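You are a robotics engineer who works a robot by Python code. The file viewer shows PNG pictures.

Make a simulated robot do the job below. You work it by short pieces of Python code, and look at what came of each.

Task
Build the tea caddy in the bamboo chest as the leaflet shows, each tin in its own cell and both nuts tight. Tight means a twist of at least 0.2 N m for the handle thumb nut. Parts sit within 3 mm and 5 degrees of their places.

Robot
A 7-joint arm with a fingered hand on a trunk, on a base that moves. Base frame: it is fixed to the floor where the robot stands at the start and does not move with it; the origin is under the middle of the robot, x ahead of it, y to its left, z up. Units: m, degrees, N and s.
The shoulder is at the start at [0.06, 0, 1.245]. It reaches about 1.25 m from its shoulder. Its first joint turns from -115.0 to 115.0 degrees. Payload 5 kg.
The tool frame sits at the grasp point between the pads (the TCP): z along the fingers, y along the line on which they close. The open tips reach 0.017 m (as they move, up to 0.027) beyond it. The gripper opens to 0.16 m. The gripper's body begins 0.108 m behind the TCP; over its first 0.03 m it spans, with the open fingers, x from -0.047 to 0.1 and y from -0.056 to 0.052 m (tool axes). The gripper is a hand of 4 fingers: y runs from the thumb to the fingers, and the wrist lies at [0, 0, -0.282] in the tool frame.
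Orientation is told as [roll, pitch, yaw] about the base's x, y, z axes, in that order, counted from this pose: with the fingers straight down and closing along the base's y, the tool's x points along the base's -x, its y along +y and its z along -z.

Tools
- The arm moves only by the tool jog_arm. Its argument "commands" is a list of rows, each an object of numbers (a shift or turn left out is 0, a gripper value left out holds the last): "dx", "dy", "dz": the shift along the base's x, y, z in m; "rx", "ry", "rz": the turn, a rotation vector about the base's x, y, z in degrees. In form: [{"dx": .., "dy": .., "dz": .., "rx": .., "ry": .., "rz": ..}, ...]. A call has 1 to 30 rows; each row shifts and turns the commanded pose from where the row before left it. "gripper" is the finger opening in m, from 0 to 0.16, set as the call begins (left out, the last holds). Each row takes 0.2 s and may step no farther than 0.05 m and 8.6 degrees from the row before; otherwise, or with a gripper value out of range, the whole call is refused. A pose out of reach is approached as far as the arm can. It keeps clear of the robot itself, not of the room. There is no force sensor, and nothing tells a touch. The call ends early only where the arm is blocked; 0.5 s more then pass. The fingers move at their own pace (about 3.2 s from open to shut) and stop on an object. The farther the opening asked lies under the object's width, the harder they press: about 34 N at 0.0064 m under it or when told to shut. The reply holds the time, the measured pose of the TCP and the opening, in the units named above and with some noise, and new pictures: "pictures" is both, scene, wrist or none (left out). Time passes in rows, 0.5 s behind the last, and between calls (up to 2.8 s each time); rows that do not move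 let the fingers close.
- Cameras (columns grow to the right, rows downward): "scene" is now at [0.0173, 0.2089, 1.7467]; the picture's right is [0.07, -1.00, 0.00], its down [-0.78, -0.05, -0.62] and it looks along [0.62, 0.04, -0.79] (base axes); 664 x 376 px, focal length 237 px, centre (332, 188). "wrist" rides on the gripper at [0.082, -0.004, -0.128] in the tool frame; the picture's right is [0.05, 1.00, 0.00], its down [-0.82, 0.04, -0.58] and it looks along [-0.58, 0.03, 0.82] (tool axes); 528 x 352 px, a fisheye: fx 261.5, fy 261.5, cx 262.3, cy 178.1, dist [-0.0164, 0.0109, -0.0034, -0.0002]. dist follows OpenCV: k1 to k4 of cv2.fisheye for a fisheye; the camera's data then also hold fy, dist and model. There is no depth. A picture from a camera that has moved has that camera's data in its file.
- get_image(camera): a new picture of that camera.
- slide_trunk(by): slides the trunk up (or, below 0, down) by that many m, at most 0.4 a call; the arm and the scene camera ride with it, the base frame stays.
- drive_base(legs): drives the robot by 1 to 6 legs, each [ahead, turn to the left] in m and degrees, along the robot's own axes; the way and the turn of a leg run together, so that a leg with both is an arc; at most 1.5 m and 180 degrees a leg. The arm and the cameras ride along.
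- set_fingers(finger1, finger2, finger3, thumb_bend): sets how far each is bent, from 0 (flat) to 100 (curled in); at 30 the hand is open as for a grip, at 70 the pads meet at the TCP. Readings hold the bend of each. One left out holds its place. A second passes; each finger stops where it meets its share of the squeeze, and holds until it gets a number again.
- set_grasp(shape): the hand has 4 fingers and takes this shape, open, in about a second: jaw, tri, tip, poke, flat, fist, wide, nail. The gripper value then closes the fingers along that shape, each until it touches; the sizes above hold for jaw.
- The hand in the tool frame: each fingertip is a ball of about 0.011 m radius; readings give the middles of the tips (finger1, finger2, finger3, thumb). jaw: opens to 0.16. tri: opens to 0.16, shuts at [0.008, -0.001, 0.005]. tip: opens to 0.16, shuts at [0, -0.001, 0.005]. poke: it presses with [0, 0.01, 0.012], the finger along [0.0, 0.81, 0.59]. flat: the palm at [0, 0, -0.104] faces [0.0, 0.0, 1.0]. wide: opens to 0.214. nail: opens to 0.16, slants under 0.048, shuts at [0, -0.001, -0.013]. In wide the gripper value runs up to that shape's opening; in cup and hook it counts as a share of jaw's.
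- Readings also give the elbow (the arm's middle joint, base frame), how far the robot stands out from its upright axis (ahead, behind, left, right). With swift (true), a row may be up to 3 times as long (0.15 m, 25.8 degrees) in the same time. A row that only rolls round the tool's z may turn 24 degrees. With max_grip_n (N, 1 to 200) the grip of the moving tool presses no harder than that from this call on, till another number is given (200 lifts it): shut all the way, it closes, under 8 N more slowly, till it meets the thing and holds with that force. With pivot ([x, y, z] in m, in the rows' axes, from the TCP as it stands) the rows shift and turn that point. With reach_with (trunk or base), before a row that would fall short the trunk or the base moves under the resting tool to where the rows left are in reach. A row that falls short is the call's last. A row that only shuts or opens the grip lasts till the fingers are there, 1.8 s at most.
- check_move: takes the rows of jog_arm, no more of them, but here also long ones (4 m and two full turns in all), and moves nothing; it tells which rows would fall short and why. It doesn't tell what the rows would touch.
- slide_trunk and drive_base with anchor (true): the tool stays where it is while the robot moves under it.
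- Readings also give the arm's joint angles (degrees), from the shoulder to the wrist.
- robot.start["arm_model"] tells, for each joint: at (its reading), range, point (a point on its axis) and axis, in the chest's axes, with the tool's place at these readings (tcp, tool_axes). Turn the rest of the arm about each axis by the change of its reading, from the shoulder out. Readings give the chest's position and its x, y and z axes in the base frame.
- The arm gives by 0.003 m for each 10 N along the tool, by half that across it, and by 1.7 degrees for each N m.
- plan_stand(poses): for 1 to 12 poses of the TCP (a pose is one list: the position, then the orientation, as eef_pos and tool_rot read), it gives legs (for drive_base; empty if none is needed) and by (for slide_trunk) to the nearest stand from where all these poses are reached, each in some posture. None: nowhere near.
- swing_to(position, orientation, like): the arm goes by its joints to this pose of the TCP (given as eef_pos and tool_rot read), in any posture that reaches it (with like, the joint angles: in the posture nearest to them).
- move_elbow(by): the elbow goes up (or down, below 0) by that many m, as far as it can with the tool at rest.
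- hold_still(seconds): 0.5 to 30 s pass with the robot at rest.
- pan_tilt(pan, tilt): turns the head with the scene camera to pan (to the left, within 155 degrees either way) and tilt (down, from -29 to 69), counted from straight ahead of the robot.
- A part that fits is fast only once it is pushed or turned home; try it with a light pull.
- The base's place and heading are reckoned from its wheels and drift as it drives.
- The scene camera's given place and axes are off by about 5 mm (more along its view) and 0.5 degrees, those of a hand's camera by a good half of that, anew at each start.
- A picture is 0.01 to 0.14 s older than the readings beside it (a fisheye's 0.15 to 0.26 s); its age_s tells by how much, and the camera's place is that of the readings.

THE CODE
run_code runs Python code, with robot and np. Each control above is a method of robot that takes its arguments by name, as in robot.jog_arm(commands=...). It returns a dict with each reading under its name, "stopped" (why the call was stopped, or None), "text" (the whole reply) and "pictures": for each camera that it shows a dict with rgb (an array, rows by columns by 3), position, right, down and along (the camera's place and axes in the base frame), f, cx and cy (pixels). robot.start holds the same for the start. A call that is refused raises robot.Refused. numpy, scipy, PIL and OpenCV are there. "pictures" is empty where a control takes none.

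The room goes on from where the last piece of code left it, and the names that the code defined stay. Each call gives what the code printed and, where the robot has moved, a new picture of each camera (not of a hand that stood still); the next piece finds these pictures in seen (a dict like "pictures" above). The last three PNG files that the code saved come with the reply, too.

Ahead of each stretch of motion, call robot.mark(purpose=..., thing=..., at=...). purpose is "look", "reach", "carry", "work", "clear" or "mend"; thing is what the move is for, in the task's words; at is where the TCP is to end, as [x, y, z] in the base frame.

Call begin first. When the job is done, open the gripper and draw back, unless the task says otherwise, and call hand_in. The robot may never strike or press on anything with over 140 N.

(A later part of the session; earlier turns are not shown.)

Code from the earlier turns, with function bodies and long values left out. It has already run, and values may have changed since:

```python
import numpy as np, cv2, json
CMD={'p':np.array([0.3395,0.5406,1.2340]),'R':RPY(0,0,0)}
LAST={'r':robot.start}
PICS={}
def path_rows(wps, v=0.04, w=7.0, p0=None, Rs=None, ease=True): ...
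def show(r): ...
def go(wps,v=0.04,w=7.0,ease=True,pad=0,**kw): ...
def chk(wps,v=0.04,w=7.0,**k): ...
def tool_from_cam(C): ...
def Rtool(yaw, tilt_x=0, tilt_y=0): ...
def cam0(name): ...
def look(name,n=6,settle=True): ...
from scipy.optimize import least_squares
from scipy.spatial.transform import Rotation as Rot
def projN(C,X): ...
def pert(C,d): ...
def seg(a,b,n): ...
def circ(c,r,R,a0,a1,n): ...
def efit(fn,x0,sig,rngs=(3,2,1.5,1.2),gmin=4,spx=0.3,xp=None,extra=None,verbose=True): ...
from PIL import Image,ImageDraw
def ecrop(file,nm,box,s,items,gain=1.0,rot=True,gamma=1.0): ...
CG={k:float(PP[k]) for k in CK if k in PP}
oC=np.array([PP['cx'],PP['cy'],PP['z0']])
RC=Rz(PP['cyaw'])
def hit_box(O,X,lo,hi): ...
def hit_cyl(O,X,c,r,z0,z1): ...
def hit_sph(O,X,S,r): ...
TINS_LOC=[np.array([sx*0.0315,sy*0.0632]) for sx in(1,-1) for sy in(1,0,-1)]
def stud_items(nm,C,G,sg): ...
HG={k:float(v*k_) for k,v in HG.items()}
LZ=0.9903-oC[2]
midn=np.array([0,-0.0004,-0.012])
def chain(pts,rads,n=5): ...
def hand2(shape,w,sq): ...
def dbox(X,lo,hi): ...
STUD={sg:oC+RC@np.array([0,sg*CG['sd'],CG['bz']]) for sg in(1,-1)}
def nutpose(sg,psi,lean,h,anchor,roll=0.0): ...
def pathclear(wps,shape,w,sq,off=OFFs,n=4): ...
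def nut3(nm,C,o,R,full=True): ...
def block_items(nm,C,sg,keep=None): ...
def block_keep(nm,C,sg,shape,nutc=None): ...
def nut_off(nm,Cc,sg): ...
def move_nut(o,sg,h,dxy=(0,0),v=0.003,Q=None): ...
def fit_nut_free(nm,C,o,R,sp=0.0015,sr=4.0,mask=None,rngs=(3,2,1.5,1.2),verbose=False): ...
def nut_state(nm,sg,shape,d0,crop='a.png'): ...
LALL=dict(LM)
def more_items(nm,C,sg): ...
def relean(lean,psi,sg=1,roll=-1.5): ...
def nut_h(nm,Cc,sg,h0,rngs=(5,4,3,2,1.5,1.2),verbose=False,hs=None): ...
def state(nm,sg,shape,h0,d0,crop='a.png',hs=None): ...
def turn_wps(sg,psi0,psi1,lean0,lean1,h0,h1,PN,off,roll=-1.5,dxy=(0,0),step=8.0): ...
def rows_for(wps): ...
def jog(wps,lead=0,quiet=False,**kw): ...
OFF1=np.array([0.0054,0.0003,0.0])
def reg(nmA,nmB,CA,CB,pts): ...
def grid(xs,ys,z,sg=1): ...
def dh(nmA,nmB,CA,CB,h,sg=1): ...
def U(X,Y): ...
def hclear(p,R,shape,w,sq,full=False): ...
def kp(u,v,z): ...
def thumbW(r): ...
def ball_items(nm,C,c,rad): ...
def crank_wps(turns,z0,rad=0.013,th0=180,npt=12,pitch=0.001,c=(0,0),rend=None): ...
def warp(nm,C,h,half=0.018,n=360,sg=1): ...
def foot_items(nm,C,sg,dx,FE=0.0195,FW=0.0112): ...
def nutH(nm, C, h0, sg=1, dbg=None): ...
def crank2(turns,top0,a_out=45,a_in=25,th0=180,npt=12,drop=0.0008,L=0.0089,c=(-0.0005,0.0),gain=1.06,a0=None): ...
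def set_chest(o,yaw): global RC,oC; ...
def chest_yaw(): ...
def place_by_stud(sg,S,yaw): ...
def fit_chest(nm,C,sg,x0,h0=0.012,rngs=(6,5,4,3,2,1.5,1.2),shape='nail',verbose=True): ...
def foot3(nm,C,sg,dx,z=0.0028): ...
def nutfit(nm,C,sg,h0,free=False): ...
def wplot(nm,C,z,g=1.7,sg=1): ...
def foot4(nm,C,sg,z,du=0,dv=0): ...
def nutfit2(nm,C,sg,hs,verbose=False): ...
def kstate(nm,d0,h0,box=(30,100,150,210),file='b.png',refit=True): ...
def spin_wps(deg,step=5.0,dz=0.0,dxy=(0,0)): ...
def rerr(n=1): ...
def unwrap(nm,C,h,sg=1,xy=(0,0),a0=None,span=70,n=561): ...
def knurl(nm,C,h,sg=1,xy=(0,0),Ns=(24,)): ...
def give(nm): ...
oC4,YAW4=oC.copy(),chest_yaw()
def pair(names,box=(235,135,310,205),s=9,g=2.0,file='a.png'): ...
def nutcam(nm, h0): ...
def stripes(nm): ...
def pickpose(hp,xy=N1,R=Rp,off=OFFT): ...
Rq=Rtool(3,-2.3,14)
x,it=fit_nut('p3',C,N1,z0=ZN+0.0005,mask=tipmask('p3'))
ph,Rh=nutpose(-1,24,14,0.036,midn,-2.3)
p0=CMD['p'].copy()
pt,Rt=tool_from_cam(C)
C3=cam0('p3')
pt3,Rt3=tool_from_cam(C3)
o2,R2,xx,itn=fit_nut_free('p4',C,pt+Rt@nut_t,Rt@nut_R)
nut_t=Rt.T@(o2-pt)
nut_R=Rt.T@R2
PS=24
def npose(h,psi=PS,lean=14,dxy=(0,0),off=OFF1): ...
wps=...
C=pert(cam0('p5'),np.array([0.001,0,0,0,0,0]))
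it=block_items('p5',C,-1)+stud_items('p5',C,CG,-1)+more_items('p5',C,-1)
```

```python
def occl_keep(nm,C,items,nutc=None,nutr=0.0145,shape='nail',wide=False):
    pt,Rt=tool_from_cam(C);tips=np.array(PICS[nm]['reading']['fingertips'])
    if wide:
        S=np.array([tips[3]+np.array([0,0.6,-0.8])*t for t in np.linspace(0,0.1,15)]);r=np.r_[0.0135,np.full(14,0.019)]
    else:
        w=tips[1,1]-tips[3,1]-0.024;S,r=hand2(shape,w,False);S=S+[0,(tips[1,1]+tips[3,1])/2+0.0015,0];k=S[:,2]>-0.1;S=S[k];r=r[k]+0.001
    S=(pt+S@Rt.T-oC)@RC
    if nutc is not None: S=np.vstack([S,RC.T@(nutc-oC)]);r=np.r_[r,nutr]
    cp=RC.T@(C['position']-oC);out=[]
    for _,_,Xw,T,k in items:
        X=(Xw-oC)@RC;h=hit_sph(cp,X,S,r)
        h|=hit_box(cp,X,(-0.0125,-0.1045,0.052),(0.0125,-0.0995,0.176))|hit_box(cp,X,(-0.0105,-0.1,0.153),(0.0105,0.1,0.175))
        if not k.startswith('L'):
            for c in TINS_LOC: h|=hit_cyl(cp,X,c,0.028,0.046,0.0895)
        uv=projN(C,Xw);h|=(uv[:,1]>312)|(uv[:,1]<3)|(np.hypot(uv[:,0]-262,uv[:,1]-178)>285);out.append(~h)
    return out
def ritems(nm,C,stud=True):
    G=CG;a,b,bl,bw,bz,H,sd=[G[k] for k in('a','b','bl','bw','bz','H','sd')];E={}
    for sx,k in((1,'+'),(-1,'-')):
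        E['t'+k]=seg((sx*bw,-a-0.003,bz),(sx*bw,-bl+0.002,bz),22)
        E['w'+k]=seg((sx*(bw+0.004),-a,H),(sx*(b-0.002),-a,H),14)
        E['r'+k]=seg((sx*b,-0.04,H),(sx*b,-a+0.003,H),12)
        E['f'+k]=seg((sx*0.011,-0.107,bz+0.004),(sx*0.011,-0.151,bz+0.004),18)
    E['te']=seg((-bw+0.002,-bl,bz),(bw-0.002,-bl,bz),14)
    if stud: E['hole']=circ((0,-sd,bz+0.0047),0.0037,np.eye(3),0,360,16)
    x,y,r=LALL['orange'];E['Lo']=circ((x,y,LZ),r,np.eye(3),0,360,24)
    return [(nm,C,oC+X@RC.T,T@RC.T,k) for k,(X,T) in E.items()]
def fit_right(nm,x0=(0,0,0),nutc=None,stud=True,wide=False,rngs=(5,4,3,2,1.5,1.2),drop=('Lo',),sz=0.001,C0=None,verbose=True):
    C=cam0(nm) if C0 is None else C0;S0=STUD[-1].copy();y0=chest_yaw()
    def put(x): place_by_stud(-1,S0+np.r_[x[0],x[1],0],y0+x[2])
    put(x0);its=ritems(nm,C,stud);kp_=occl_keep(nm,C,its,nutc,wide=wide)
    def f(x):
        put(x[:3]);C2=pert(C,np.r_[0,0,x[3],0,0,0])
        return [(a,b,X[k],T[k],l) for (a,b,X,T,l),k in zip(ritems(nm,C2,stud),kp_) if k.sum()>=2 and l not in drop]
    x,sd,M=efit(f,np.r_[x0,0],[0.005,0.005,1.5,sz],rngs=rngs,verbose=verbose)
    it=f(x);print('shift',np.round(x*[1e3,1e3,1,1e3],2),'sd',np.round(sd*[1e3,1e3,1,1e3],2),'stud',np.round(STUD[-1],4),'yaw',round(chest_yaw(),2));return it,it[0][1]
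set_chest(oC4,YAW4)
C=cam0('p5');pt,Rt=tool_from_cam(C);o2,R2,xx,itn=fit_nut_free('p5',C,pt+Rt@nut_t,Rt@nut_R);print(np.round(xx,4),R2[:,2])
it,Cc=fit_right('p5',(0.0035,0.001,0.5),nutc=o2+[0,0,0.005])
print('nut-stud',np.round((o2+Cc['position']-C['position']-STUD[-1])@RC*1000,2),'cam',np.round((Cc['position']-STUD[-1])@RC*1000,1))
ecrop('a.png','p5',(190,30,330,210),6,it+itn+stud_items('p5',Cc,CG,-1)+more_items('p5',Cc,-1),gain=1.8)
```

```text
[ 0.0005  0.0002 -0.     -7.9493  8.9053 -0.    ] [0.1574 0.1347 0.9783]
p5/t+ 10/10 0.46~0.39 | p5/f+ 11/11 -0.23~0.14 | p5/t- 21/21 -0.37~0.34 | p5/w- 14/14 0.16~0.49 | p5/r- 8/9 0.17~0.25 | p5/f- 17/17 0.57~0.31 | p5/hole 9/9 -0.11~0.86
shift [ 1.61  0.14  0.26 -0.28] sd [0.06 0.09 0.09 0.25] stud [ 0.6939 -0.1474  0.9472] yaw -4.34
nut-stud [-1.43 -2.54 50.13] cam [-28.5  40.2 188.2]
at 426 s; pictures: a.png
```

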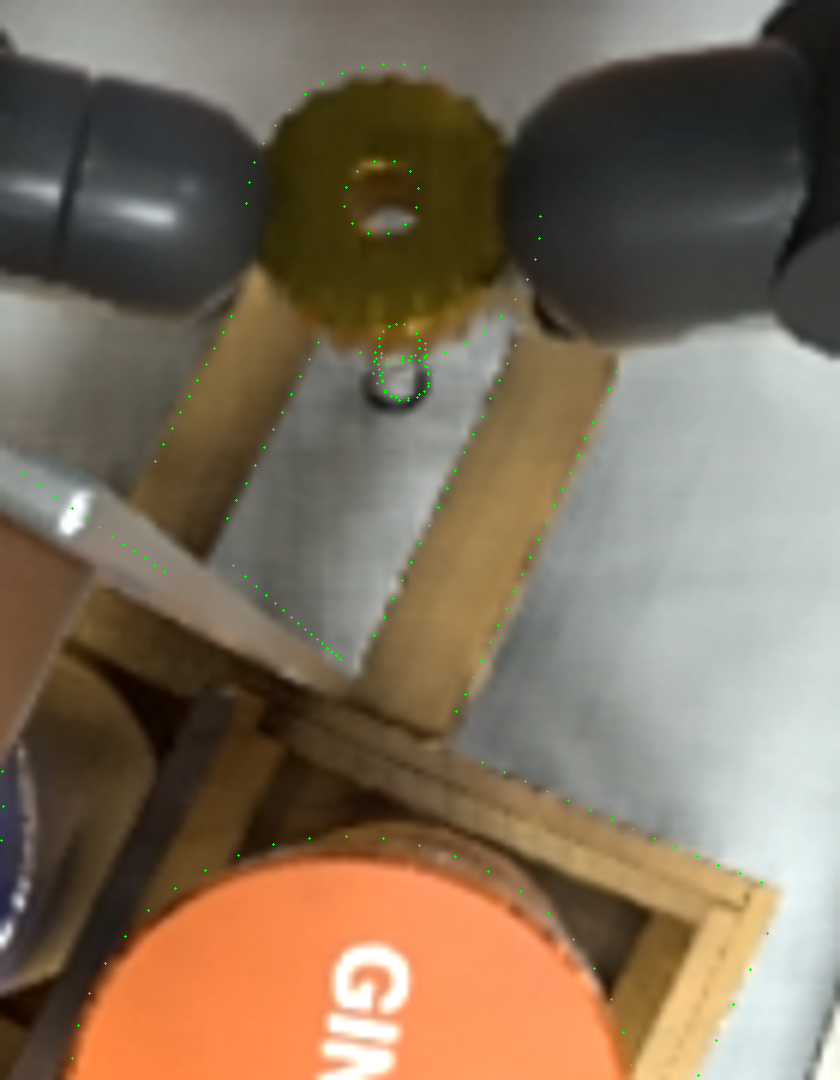

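```python
oC5,YAW5=oC.copy(),chest_yaw();CP5=Cc
ims=[]
for nm,C in(('p4',cam0('p4')),('p5',CP5)):
    pt,Rt=tool_from_cam(C);itn=nut3(nm,C,pt+Rt@nut_t,Rt@nut_R)
    ecrop('t.png',nm,(235,132,295,205),12,itn+(stud_items(nm,C,CG,-1) if nm=='p5' else []),gain=2.2);ims.append(np.array(Image.open('t.png')))
Image.fromarray(np.hstack(ims)).save('a.png')
ecrop('t.png','p5',(248,132,280,164),24,[],gain=1.8)
print(np.round((pt+Rt@nut_t-STUD[-1])@RC*1000,2),(Rt@nut_R)[:,2])
```

```text
[-0.46 -1.29 49.93] [ 0.0031 -0.0031  1.    ]
at 426 s; pictures: a.png, t.png
```

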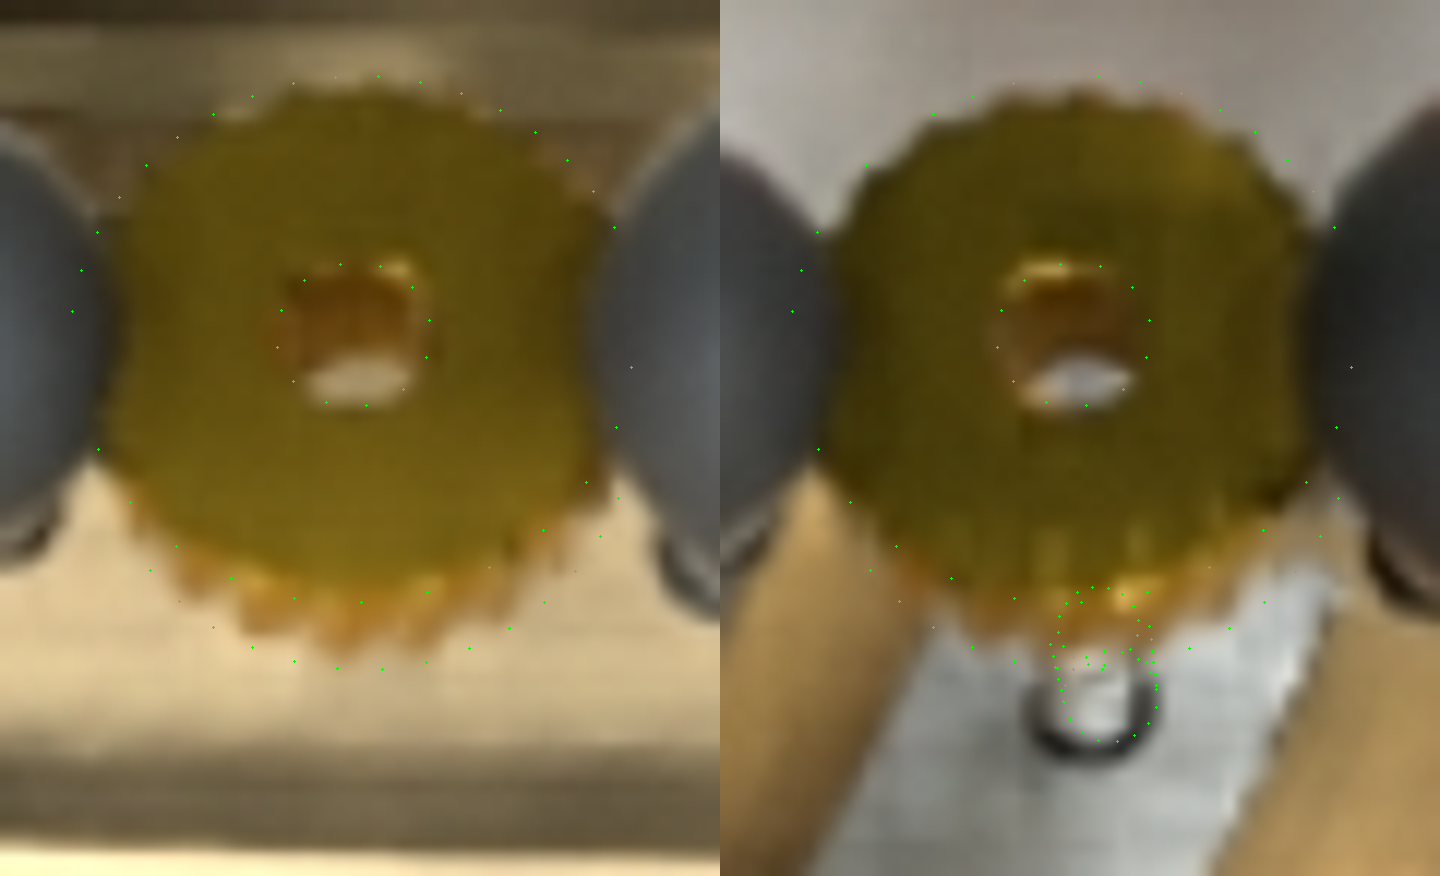

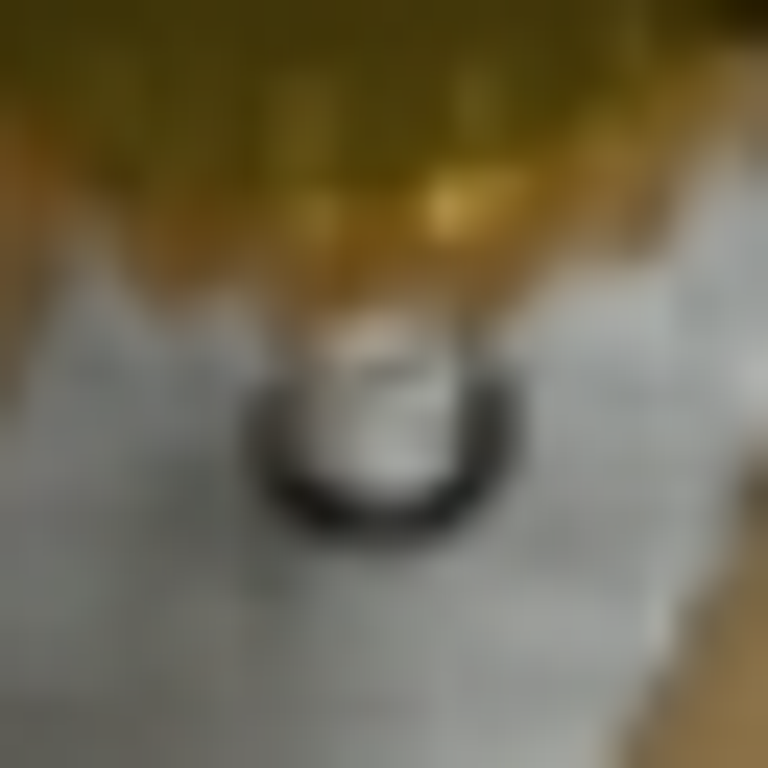

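```python
def backproj(C,uv,z):
    s=least_squares(lambda xy:projN(C,np.r_[xy,z])[0]-uv,STUD[-1][:2]);return np.r_[s.x,z]
Hh=backproj(CP5,np.array([263.75,146.0]),STUD[-1][2]+0.0047);DS=(Hh-STUD[-1])@RC;print('hole - model stud',DS*1000)
DS=np.r_[DS[:2]*0.75,0]
e=(pt+Rt@nut_t-STUD[-1])@RC-DS;print(e*1000)
tgt=CMD['p']+RC@np.array([-e[0],-e[1],0.0255-e[2]])
robot.mark(purpose='carry',thing='second brass thumb nut',at=(tgt-[0,0,0.013]).round(4).tolist())
print(hclear(pt+tgt-CMD['p'],Rt,'nail',0.02,True),hclear(pt+tgt-CMD['p']-[0,0,0.013],Rt,'nail',0.02,True))
r=go([(np.r_[tgt[:2],tgt[2]+0.012],None),(tgt,None)],v=0.007)
def rstate(nm,stud=False,file='a.png'):
    look(nm);C=cam0(nm);pt,Rt=tool_from_cam(C);o=pt+Rt@nut_t
    it,Cc=fit_right(nm,(0,0,0),nutc=o+[0,0,0.005],stud=stud,rngs=(3,2,1.5,1.2))
    pt,Rt=tool_from_cam(Cc);e=(pt+Rt@nut_t-STUD[-1])@RC-DS
    print('nut-stud',np.round(e*1000,2),'give',give(nm),LAST['r']['fingertips'][1::2],hclear(pt,Rt,'nail',0.02,True));show(LAST['r'])
    ecrop(file,nm,(205,95,325,215),8,it+nut3(nm,Cc,pt+Rt@nut_t,Rt@nut_R),gain=2.0);return Cc,e
Cc,e=rstate('p6')
```

```text
hole - model stud [0.2725 1.8978 4.7   ]
[-0.6614 -2.71   49.9312]
[('upright', 11), ('bar', 16), ('tins', 16)] [('foot', 5), ('upright', 6), ('block', 7)]
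t 426.9 pos [0.6921, -0.1413, 0.9695] rot [2.3, 13.9, -70.6] w 0.0179 | err mm [ 1.6  2.5 -0.8] | q [49.3, 51.6, 44.2, 101.1, -28.3, 47.5, -14.0] | stopped None
p6/f+ 5/5 -0.13~0.08 | p6/t- 16/17 -0.27~0.28 | p6/w- 14/14 0.01~0.23 | p6/r- 7/7 0.05~0.13 | p6/f- 13/13 0.37~0.46
shift [-0.39 -0.05  0.09 -0.49] sd [0.08 0.11 0.14 0.32] stud [ 0.6935 -0.1475  0.9472] yaw -4.26
nut-stud [-0.48  0.02 26.17] give [-0.05  0.05 -0.01] [[-0.0004, 0.0181, -0.0119], [-0.0003, -0.0253, -0.014]] [('upright', 11), ('bar', 16), ('tins', 16)]
t 427.4 pos [0.692, -0.1411, 0.9696] rot [2.3, 13.9, -70.6] w 0.0179 | err mm [ 1.5  2.7 -0.7] | q [49.3, 51.6, 44.2, 101.1, -28.3, 47.4, -14.0] | stopped None
at 427 s; pictures: scene, wrist, a.png
```

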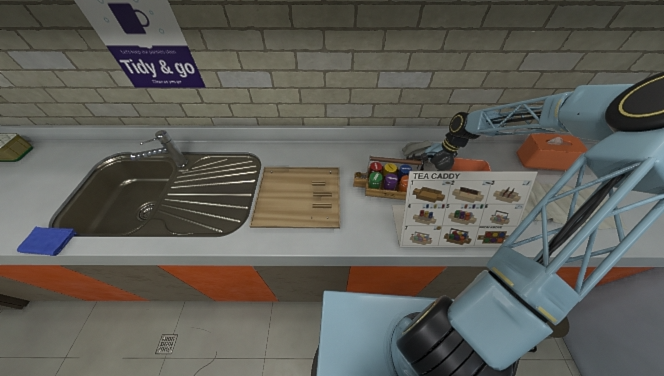

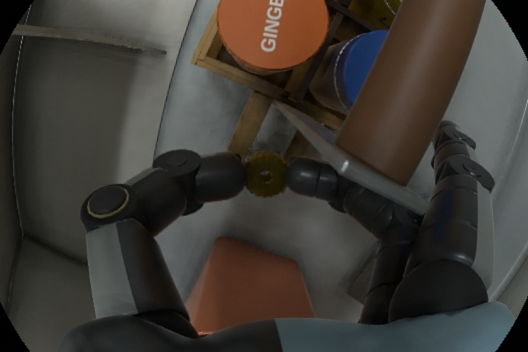

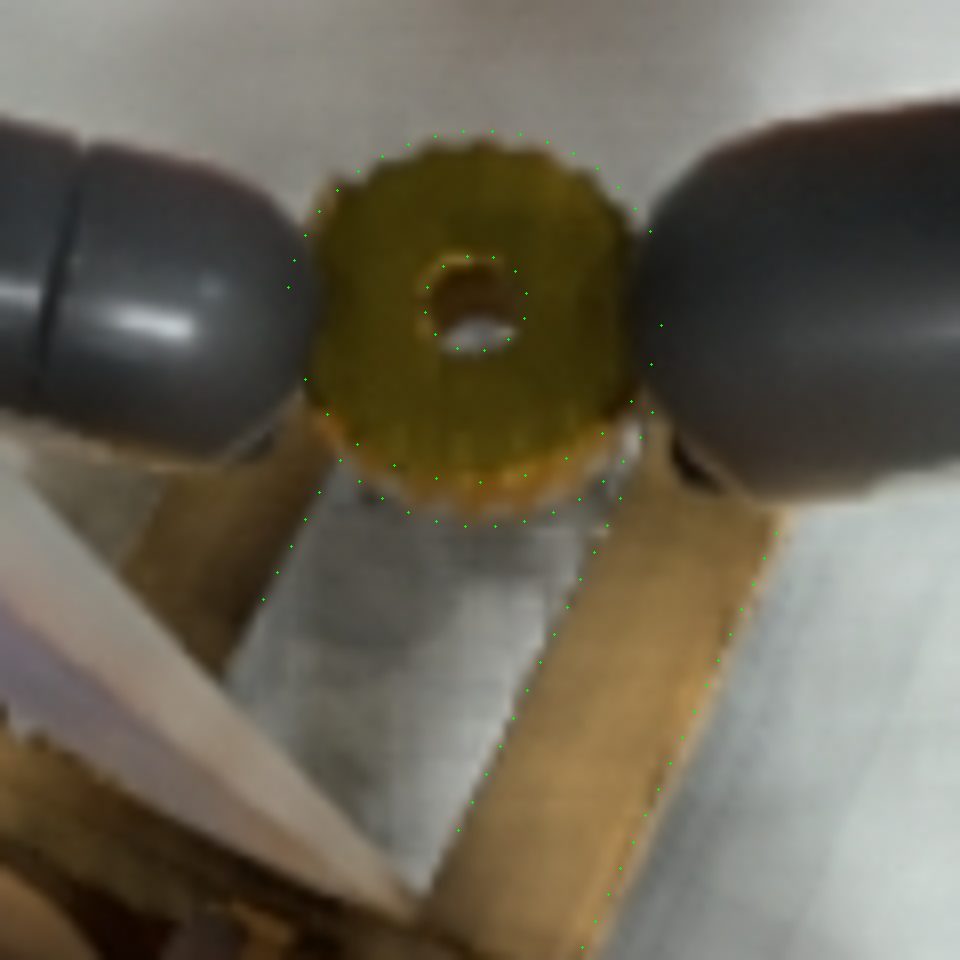

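```python
p0=CMD['p'].copy();d=RC@np.array([0.0005,0.0002,0])
r=jog([(p0+d+[0,0,-0.0025],CMD['R']),(p0+d+[0,0,-0.005],CMD['R']),(p0+d+[0,0,-0.0078],CMD['R'])])
Cc,e=rstate('p7')
```

```text
t 428.3 pos [0.6928, -0.1415, 0.9614] rot [2.3, 13.9, -70.6] w 0.018 | err mm [ 1.8  2.1 -1.1] | q [48.9, 52.2, 43.7, 101.1, -28.6, 46.8, -13.9] | stopped None
p7/t+ 2/2 0.77~0.01 | p7/f+ 5/5 0.25~0.31 | p7/t- 16/16 -0.48~0.31 | p7/w- 14/14 0.02~0.20 | p7/r- 7/7 0.32~0.19 | p7/f- 11/11 0.28~0.55
shift [-0.69 -0.12  0.22 -0.93] sd [0.09 0.12 0.14 0.32] stud [ 0.6928 -0.1476  0.9472] yaw -4.04
nut-stud [-0.49  0.52 17.07] give [ 0.06 -0.03  0.05] [[-0.0004, 0.0181, -0.0119], [-0.0003, -0.0253, -0.014]] [('upright', 7), ('bar', 10), ('foot', 10)]
t 428.8 pos [0.6926, -0.1414, 0.9617] rot [2.3, 13.9, -70.6] w 0.018 | err mm [ 1.6  2.2 -0.8] | q [48.9, 52.2, 43.7, 101.1, -28.6, 46.8, -13.9] | stopped None
at 429 s; pictures: scene, wrist, a.png
```

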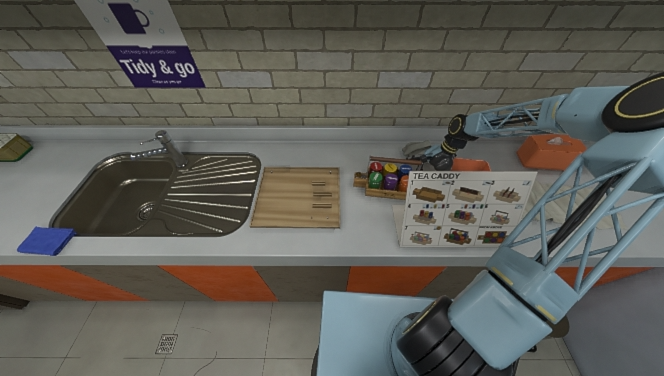

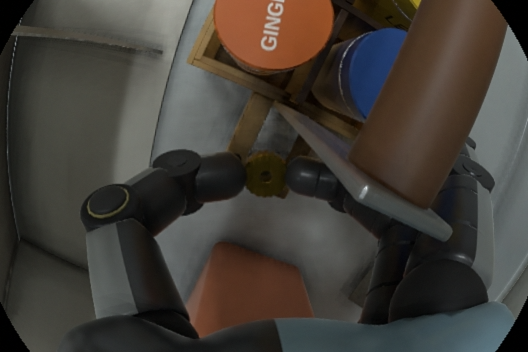

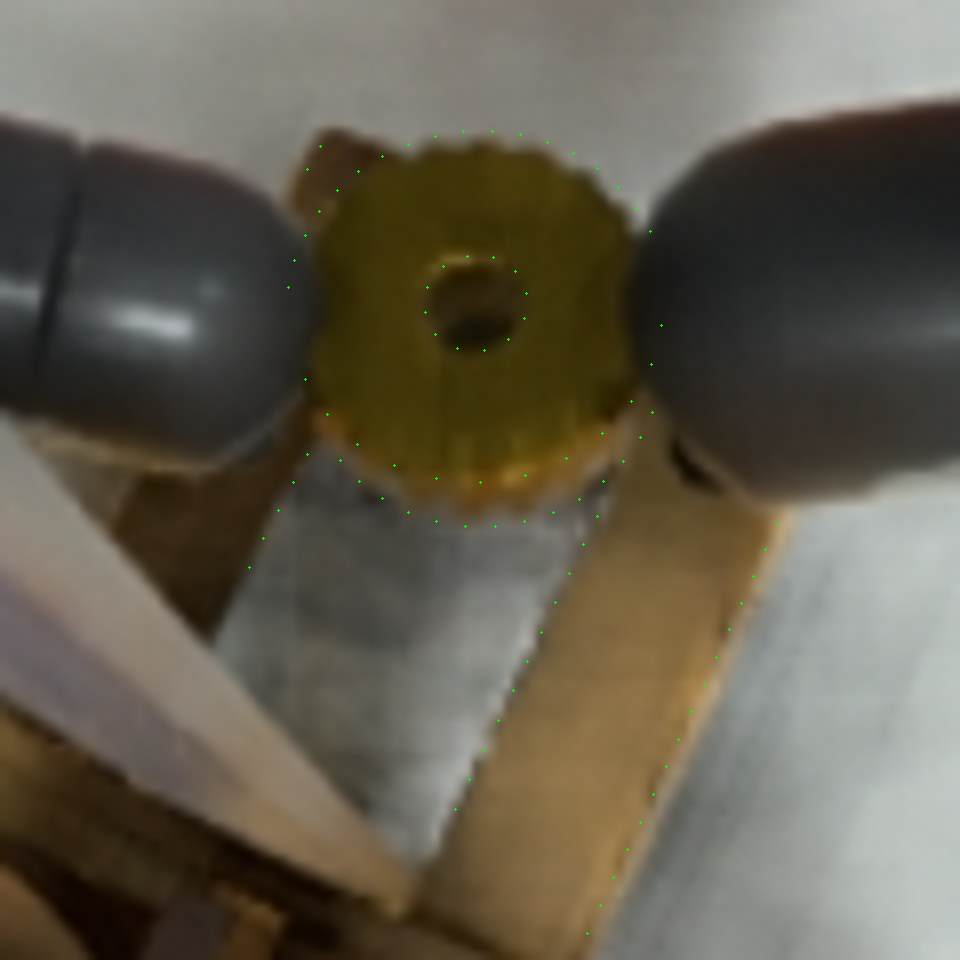

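```python
p0=CMD['p'].copy()
r=jog([(p0+[0,0,-0.002],CMD['R']),(p0+[0,0,-0.004],CMD['R']),(p0+[0,0,-0.006],CMD['R'])])
Cc,e=rstate('p8')
X=oC+np.array([[sx*0.0106,-y,CG['bz']+0.0015+HG['Ht']] for sx in(1,-1) for y in(0.1006,0.1034)])@RC.T
ecrop('b.png','p8',(250,60,528,330),3,[('p8',Cc,X,X,'top')],gain=1.8)
```

```text
t 429.7 pos [0.692, -0.1405, 0.9571] rot [2.3, 13.9, -70.6] w 0.0184 | err mm [1.  3.1 0.6] | q [48.7, 52.5, 43.4, 101.1, -28.7, 46.4, -13.9] | stopped None
p8/t+ 2/2 0.87~0.11 | p8/f+ 3/3 0.46~0.27 | p8/t- 15/15 -0.49~0.27 | p8/w- 14/14 -0.01~0.20 | p8/r- 6/6 0.36~0.23 | p8/f- 12/12 0.26~0.42
shift [ 1.2   0.01 -0.05 -0.86] sd [0.09 0.12 0.15 0.35] stud [ 0.694  -0.1476  0.9472] yaw -4.09
nut-stud [-0.27  0.58 13.28] give [-0.07 -0.1  -0.01] [[-0.0001, 0.017, -0.0124], [0.0005, -0.026, -0.0138]] [('upright', 5), ('foot', 6), ('bar', 8)]
t 430.2 pos [0.6921, -0.1404, 0.957] rot [2.3, 13.9, -70.6] w 0.0185 | err mm [1.1 3.2 0.5] | q [48.6, 52.5, 43.4, 101.0, -28.8, 46.5, -13.9] | stopped None
at 430 s; pictures: scene, wrist, a.png, b.png
```

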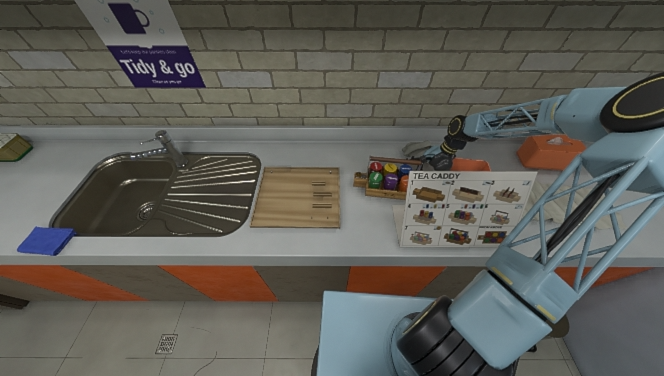

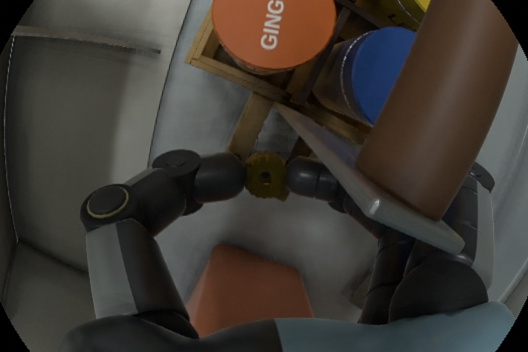

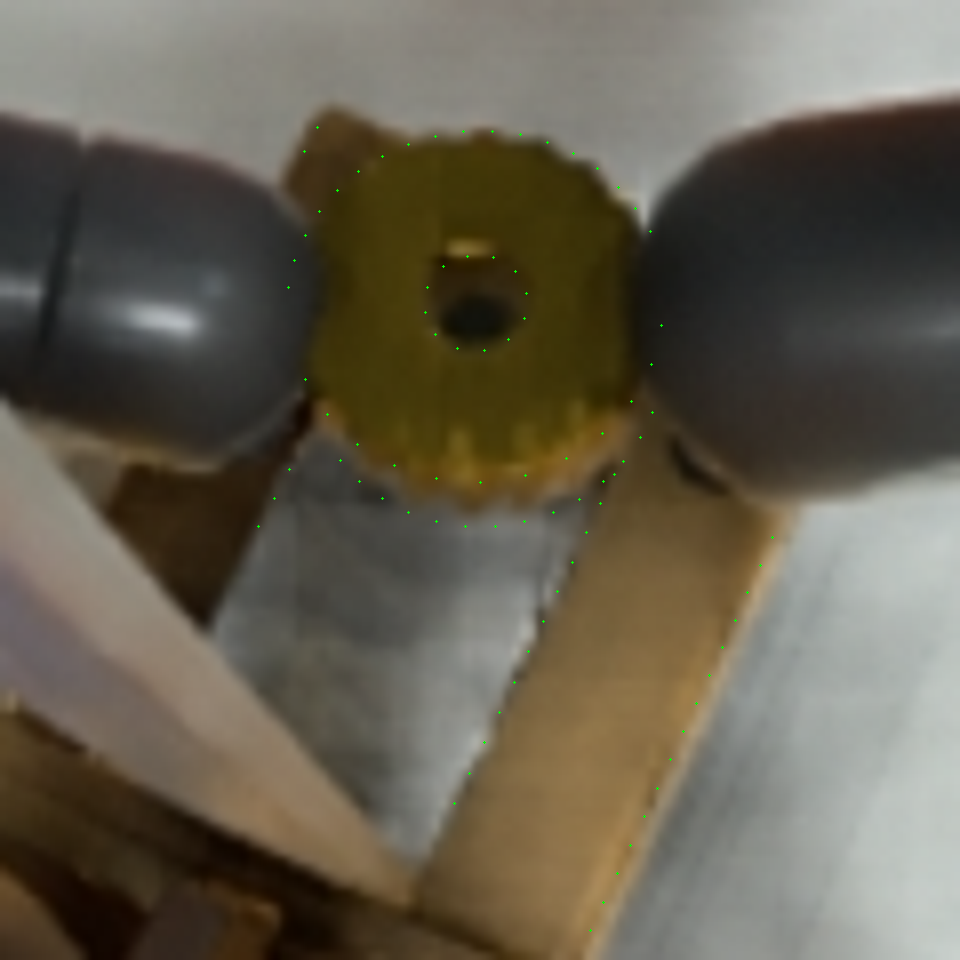

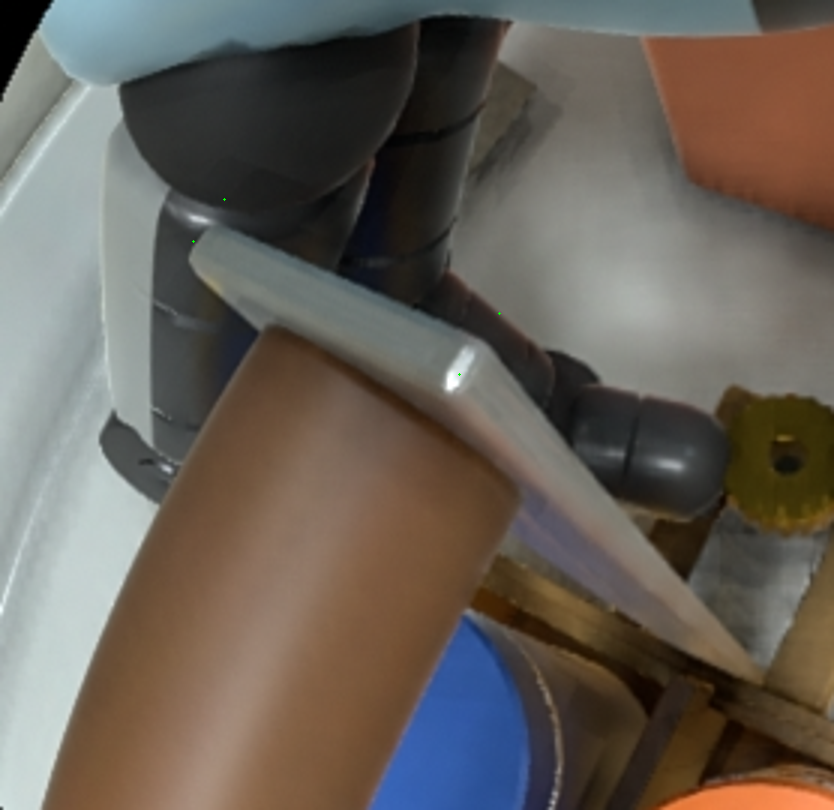

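```python
pt,Rt=tool_from_cam(Cc);OFFR=pt-CMD['p'];OFFR[2]-=0.001;print(OFFR)
ANC2=np.array([0,-0.0037,-0.0131])
def rpose(psi,lean,c,roll=-2.3,anc=None):
    R=Rtool(-90+chest_yaw()+psi,roll,lean);return (c-R@(ANC2 if anc is None else anc),R)
cA=CMD['p']+CMD['R']@ANC2;print((cA+OFFR-STUD[-1])@RC,np.degrees(Rot.from_matrix(rpose(24,14,cA)[1]@CMD['R'].T).as_rotvec()))
for psi in(34,30,24,16,8,0,-8,-14,-18,-22):
    print(psi,[(lean,[kv for kv in sorted(hclear(rpose(psi,lean,cA)[0]+OFFR,rpose(psi,lean,cA)[1],'nail',0.02,True,True).items(),key=lambda kv:kv[1]) if kv[0] not in('foot','block')][:2],hclear(rpose(psi,lean,cA)[0]+OFFR,rpose(psi,lean,cA)[1],'nail',0.033,False,True)['tub']) for lean in(14,18,22)])
```

```text
[ 0.006   0.0015 -0.0015]
[0.     0.0011 0.0204] [ 0.     -0.      0.5114]
34 [(14, [('tins', 1), ('upright', 3)], 33), (18, [('tins', 2), ('upright', 10)], 27), (22, [('tins', 4), ('upright', 11)], 20)]
30 [(14, [('upright', 4), ('bar', 6)], 34), (18, [('tins', 7), ('upright', 11)], 27), (22, [('tins', 9), ('upright', 13)], 21)]
24 [(14, [('upright', 5), ('bar', 7)], 36), (18, [('upright', 13), ('bar', 15)], 29), (22, [('upright', 15), ('tins', 16)], 22)]
16 [(14, [('upright', 8), ('bar', 10)], 40), (18, [('upright', 13), ('bar', 17)], 32), (22, [('upright', 17), ('bar', 21)], 25)]
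8 [(14, [('upright', 10), ('bar', 10)], 41), (18, [('upright', 13), ('bar', 16)], 34), (22, [('upright', 17), ('bar', 20)], 27)]
0 [(14, [('bar', 9), ('upright', 10)], 31), (18, [('upright', 13), ('bar', 15)], 27), (22, [('upright', 17), ('bar', 20)], 22)]
-8 [(14, [('bar', 9), ('upright', 10)], 21), (18, [('upright', 13), ('bar', 15)], 17), (22, [('tub', 14), ('upright', 17)], 14)]
-14 [(14, [('upright', 9), ('bar', 9)], 12), (18, [('tub', 10), ('upright', 13)], 10), (22, [('tub', 7), ('upright', 17)], 7)]
-18 [(14, [('tub', 5), ('upright', 7)], 5), (18, [('tub', 4), ('upright', 13)], 4), (22, [('tub', 2), ('upright', 16)], 2)]
-22 [(14, [('tub', -1), ('upright', 5)], -1), (18, [('tub', -2), ('upright', 13)], -2), (22, [('tub', -3), ('upright', 14)], -3)]
at 430 s; pictures: none, as the robot has not moved
```

```python
wps=[rpose(ps,ln,cA+[0,0,dz]) for ps,ln,dz in((20,14,-0.0003),(14,14,-0.0005),(8,14,-0.0005),(2,14.5,-0.0005),(-4,15.5,-0.0005),(-9,16,-0.0005),(-12,16,-0.0005))]
robot.mark(purpose='work',thing='second brass thumb nut: start the thread',at=wps[-1][0].round(4).tolist())
r=jog(wps,lead=1,max_grip_n=8)
look('p9');print(give('p9'),LAST['r']['fingertips']);show(LAST['r'])
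pair(['p8','p9'],box=(215,125,315,215),s=7)
```

```text
t 432.1 pos [0.6947, -0.1418, 0.956] rot [2.0, 15.9, -106.2] w 0.018 | err mm [ 1.6  3.9 -0.1] | q [47.2, 47.3, 36.8, 107.2, -19.2, 32.4, 12.3] | stopped None
[-0.03  0.27 -0.08] [[0.0303, 0.0949, 0.0041], [-0.0001, 0.017, -0.0124], [-0.0303, 0.0953, 0.0035], [0.0002, -0.0239, -0.0148]]
t 432.6 pos [0.6946, -0.142, 0.9561] rot [2.0, 15.9, -106.3] w 0.018 | err mm [ 1.5  3.7 -0. ] | q [47.2, 47.3, 36.8, 107.2, -19.1, 32.4, 12.3] | stopped None
at 433 s; pictures: scene, wrist, a.png
```

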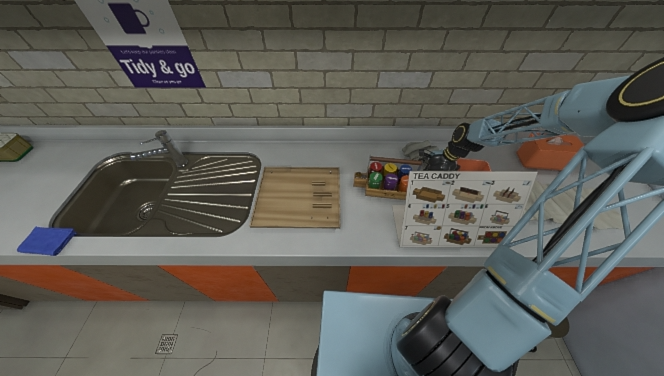

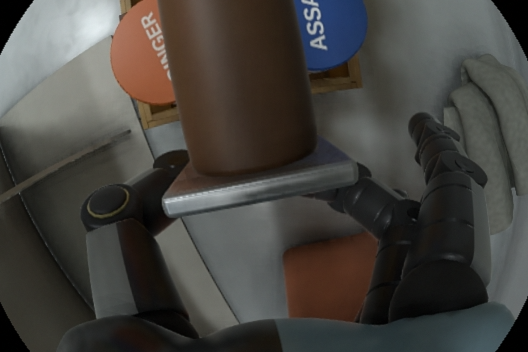

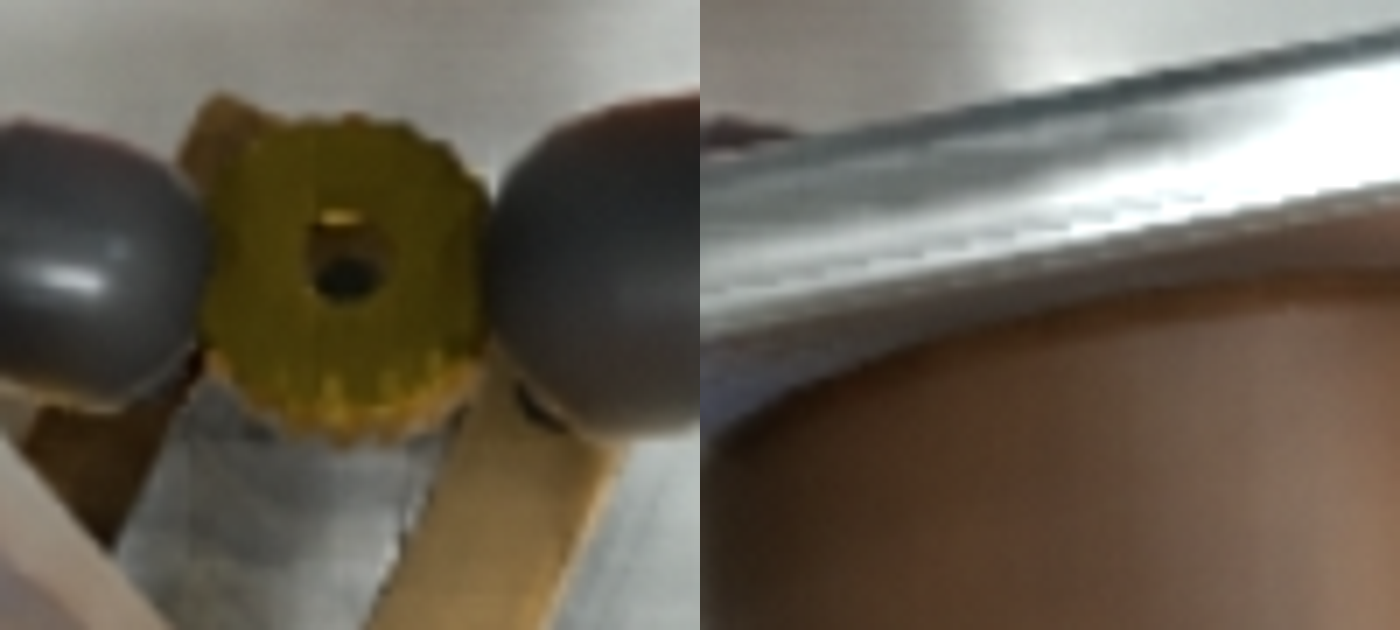

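```python
cB=cA+np.array([0,0,0.0002])
def rturn(p0_,p1_,l0,l1,c,step=8.0,anc=None):
    n=max(1,int(np.ceil(abs(p1_-p0_)/step)));return [rpose(p0_+f*(p1_-p0_),l0+f*(l1-l0),c,anc=anc) for f in np.linspace(0,1,n+1)[1:]]
ANC3=np.array([0,-0.0025,-0.0131])
wps=rturn(-12,27,16,17,cB,anc=ANC3);print(pathclear(wps,'nail',0.033,False,off=OFFR))
robot.mark(purpose='work',thing='second brass thumb nut: start the thread',at=wps[-1][0].round(4).tolist())
r=jog(wps,lead=2,gripper=0.033)
def rnut(nm,h0=0.0126,file='a.png',wide=False,box=(205,95,325,215)):
    look(nm);C=cam0(nm)
    it,Cc=fit_right(nm,(0,0,0),nutc=STUD[-1]+[0,0,h0+0.005],stud=False,rngs=(4,3,2,1.5,1.2),wide=wide)
    pt,Rt=tool_from_cam(Cc);tp=np.array(LAST['r']['fingertips']);W=(pt+tp@Rt.T-STUD[-1])@RC-DS
    o,R,xx,itn=fit_nut_free(nm,Cc,STUD[-1]+RC@DS+[0,0,h0],RC,sr=0.3)
    print('nut',np.round(((o-STUD[-1])@RC-DS)*1000,2),'tips',np.round(W[[1,3]]*1000,1).tolist(),'give',give(nm),hclear(pt,Rt,'nail',0.033,False));show(LAST['r'])
    ecrop(file,nm,box,8,it+itn,gain=2.0);return Cc,o,W
Cc,o,W=rnut('p10')
```

```text
[('block', 6), ('block', 7), ('block', 7), ('block', 7), ('block', 7)]
t 435.5 pos [0.6901, -0.1412, 0.956] rot [2.3, 17.0, -67.0] w 0.0329 | err mm [ 0.7  2.1 -0.8] | q [50.3, 54.9, 45.7, 99.1, -28.3, 50.2, -18.4] | stopped None
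p10/t+ 12/13 0.50~0.33 | p10/f+ 9/9 -0.31~0.11 | p10/t- 15/16 -0.61~0.23 | p10/w- 14/14 -0.04~0.37 | p10/r- 7/7 0.42~0.15 | p10/f- 11/11 0.31~0.32 | p10/te 2/2 0.04~0.01
shift [ 0.15  0.32  0.24 -0.68] sd [0.06 0.07 0.08 0.17] stud [ 0.6941 -0.1473  0.9472] yaw -3.85
nut [ 0.04 -0.84 12.28] tips [[25.9, 11.4, 18.8], [-24.2, -13.4, 19.7]] give [-0.03 -0.02  0.04] [('block', 6), ('foot', 8), ('upright', 12)]
t 436.0 pos [0.6902, -0.1414, 0.9559] rot [2.2, 16.9, -67.2] w 0.0329 | err mm [ 0.8  1.9 -0.9] | q [50.3, 54.8, 45.6, 99.1, -28.3, 50.1, -18.3] | stopped None
at 436 s; pictures: scene, wrist, a.png
```

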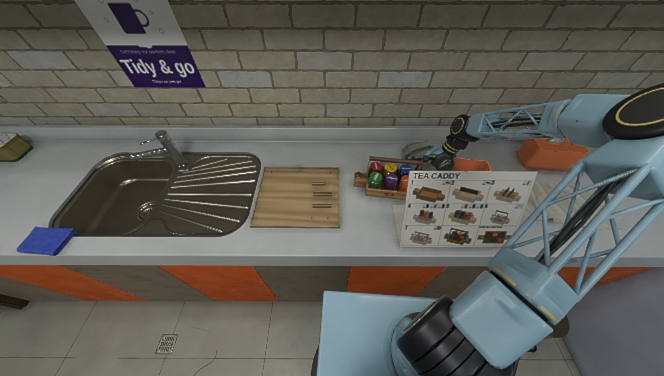

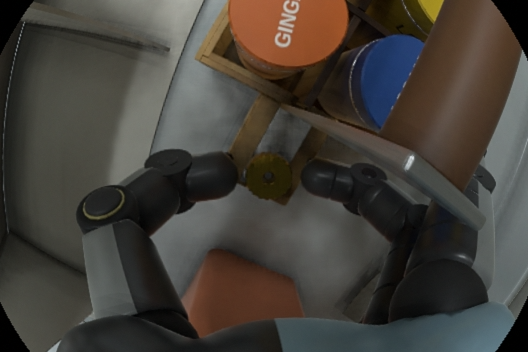

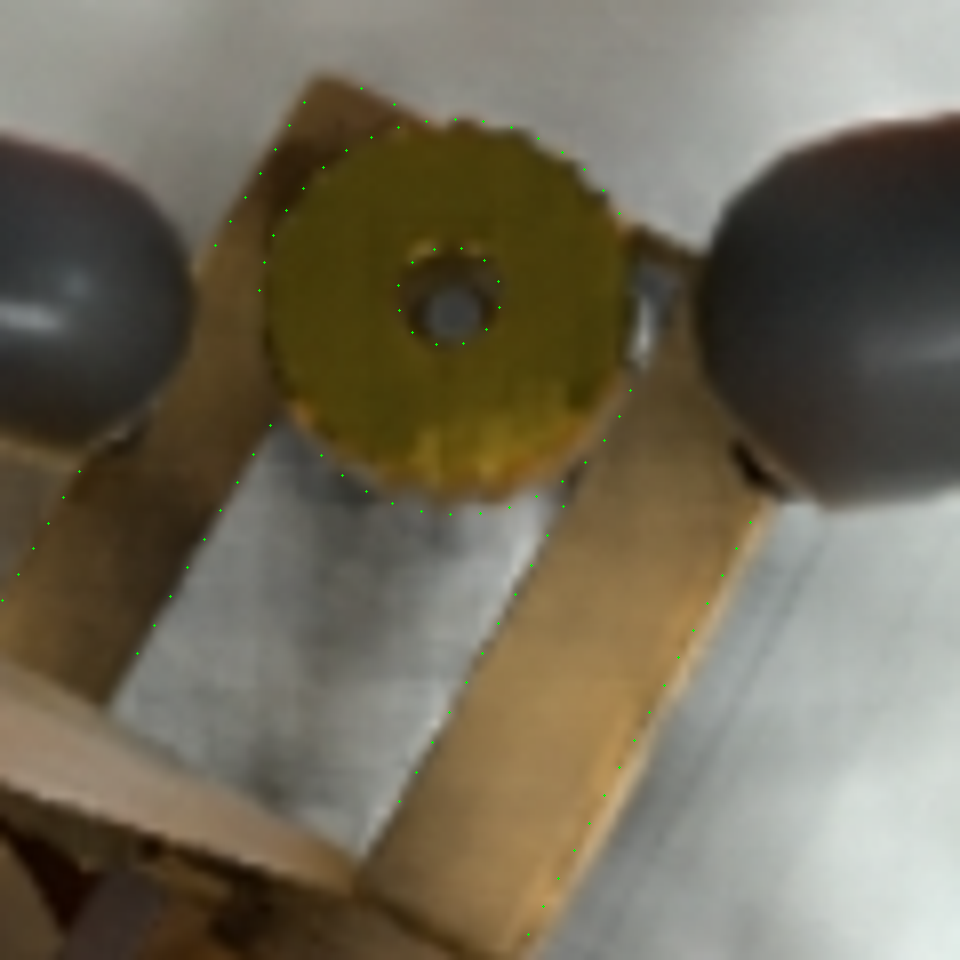

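```python
cC=cB+np.array([0,0,-0.0003])
for k in range(2):
    r=jog([],lead=1,gripper=0.018,max_grip_n=8,quiet=True);print(r['width'],r['time'])
    r=jog(rturn(27,-12,17,16,cC+[0,0,-0.0006],anc=ANC3),lead=0);print(r['fingertips'][1::2])
    if k==0: r=jog(rturn(-12,27,16,17,cC,anc=ANC3),lead=2,gripper=0.033)
look('p11',settle=False);print(give('p11'))
```

```text
0.0208 437.1
t 438.6 pos [0.6935, -0.1421, 0.9552] rot [2.0, 16.0, -105.9] w 0.0185 | err mm [ 1.5  3.3 -0.7] | q [47.5, 47.4, 37.0, 107.1, -19.2, 32.6, 11.9] | stopped None
[[-0.0002, 0.019, -0.0123], [-0.0004, -0.0241, -0.0135]]
t 441.7 pos [0.6916, -0.141, 0.9568] rot [2.2, 16.9, -67.0] w 0.0336 | err mm [2.2 2.3 0.3] | q [50.3, 54.9, 45.8, 99.1, -28.6, 50.4, -18.2] | stopped None
0.0198 443.2
t 444.6 pos [0.6924, -0.1421, 0.9559] rot [2.0, 15.9, -106.0] w 0.0196 | err mm [0.4 3.3 0. ] | q [47.6, 47.6, 37.2, 107.3, -19.9, 32.4, 12.5] | stopped None
[[0.0, 0.0192, -0.012], [0.0002, -0.0227, -0.0146]]
[ 0.01  0.36 -0.1 ]
at 445 s; pictures: scene, wrist
```

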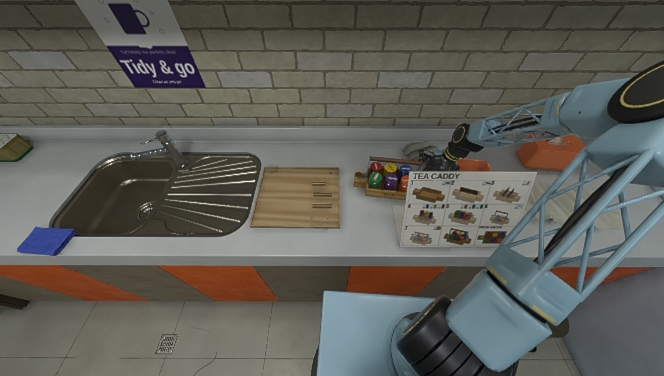

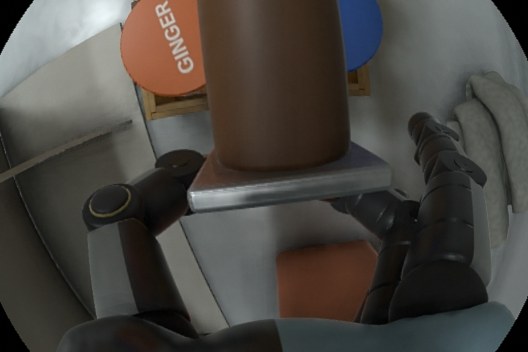

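```python
Rk=Rtool(-90+chest_yaw()+3,-3,10);THW=np.array([0,-0.1197,-0.0157])
SR=STUD[-1]+RC@DS
pk=SR+RC@np.array([-0.006,-0.002,0.066])-Rk@THW-OFFR
w1=rpose(-8,17,cC+np.array([0,-0.002,0.022]),anc=ANC3);w2=rpose(-2,16,cC+np.array([0.025,-0.006,0.045]),anc=ANC3)
wps=[w1,w2,(pk,Rk)]
print(pathclear(wps[:2],'nail',0.05,False,off=OFFR),pathclear(wps[:2],'nail',0.075,False,off=OFFR),pathclear(wps,'nail',0.1,False,off=OFFR),hclear(pk+OFFR,Rk,'nail',0.16,False,True),pk)
chk(wps)
```

```text
[('block', 14), ('tub', 22)] [('upright', 16), ('tub', 22)] [('upright', 16), ('tub', 22), ('upright', 20)] {'upright': 21, 'bar': 21, 'foot': 50, 'block': 52, 'chest': 62, 'tins': 39, 'leaf': 149, 'counter': 98, 'tub': 76} [ 0.8027 -0.149   1.0054]
2 every row is in reach
fingertips at the last pose, as now bent (base frame): [[0.899, -0.119, 1.011], [0.822, -0.149, 1.017], [0.898, -0.178, 0.999], [0.78, -0.148, 1.017]]
at 445 s; pictures: scene, wrist
```

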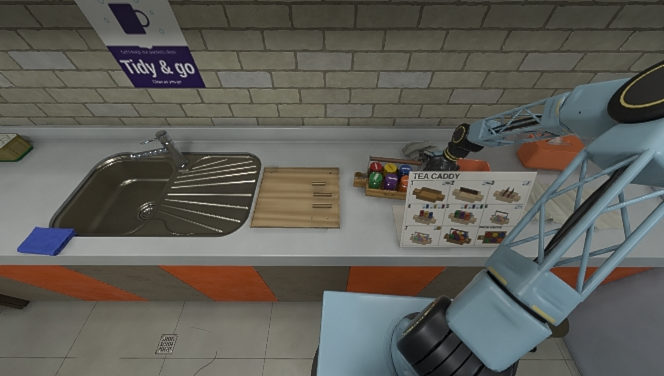

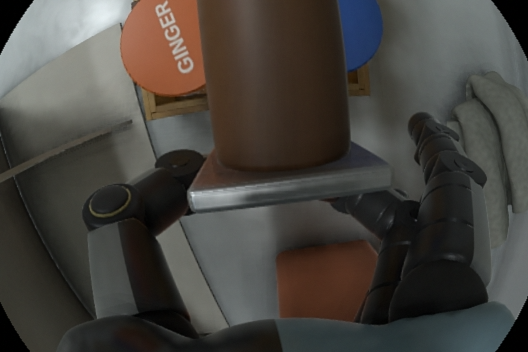

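```python
robot.mark(purpose='reach',thing='second brass thumb nut: thumb on its top',at=(pk-[0.006,0,0.03]).round(4).tolist())
rows,pe,Re=path_rows(wps,0.0115,3)
r=robot.jog_arm(commands=[dict(dx=0.0)]*2+rows,gripper=0.16);CMD['p'],CMD['R']=pe,Re;show(r)
r=robot.set_grasp(shape='wide');show(r);print(r['fingertips'])
look('q1')
C=cam0('q1');print(projN(C,SR))
it=ritems('q1',C,False)+nut3('q1',C,SR+[0,0,0.0122],RC)
ecrop('a.png','q1',(20,20,220,220),5,it,gain=1.7)
```

```text
t 450.8 pos [0.8042, -0.1475, 1.0047] rot [2.5, 10.3, -91.0] w 0.1599 | err mm [ 1.5  1.5 -0.7] | q [39.8, 52.6, 39.2, 86.8, -25.6, 50.4, 4.5] | stopped None
t 451.7 pos [0.8039, -0.1474, 1.0046] rot [2.7, 10.2, -90.8] w 0.2132 | err mm [ 1.2  1.6 -0.8] | q [39.8, 52.5, 39.1, 86.9, -25.7, 50.3, 4.5] | stopped None
[[0.0295, 0.1179, -0.011], [0.0001, 0.1177, -0.011], [-0.0292, 0.1161, -0.0106], [0.0003, -0.1189, -0.0161]]
[[128.7773 136.6109]]
at 452 s; pictures: scene, wrist, a.png
```

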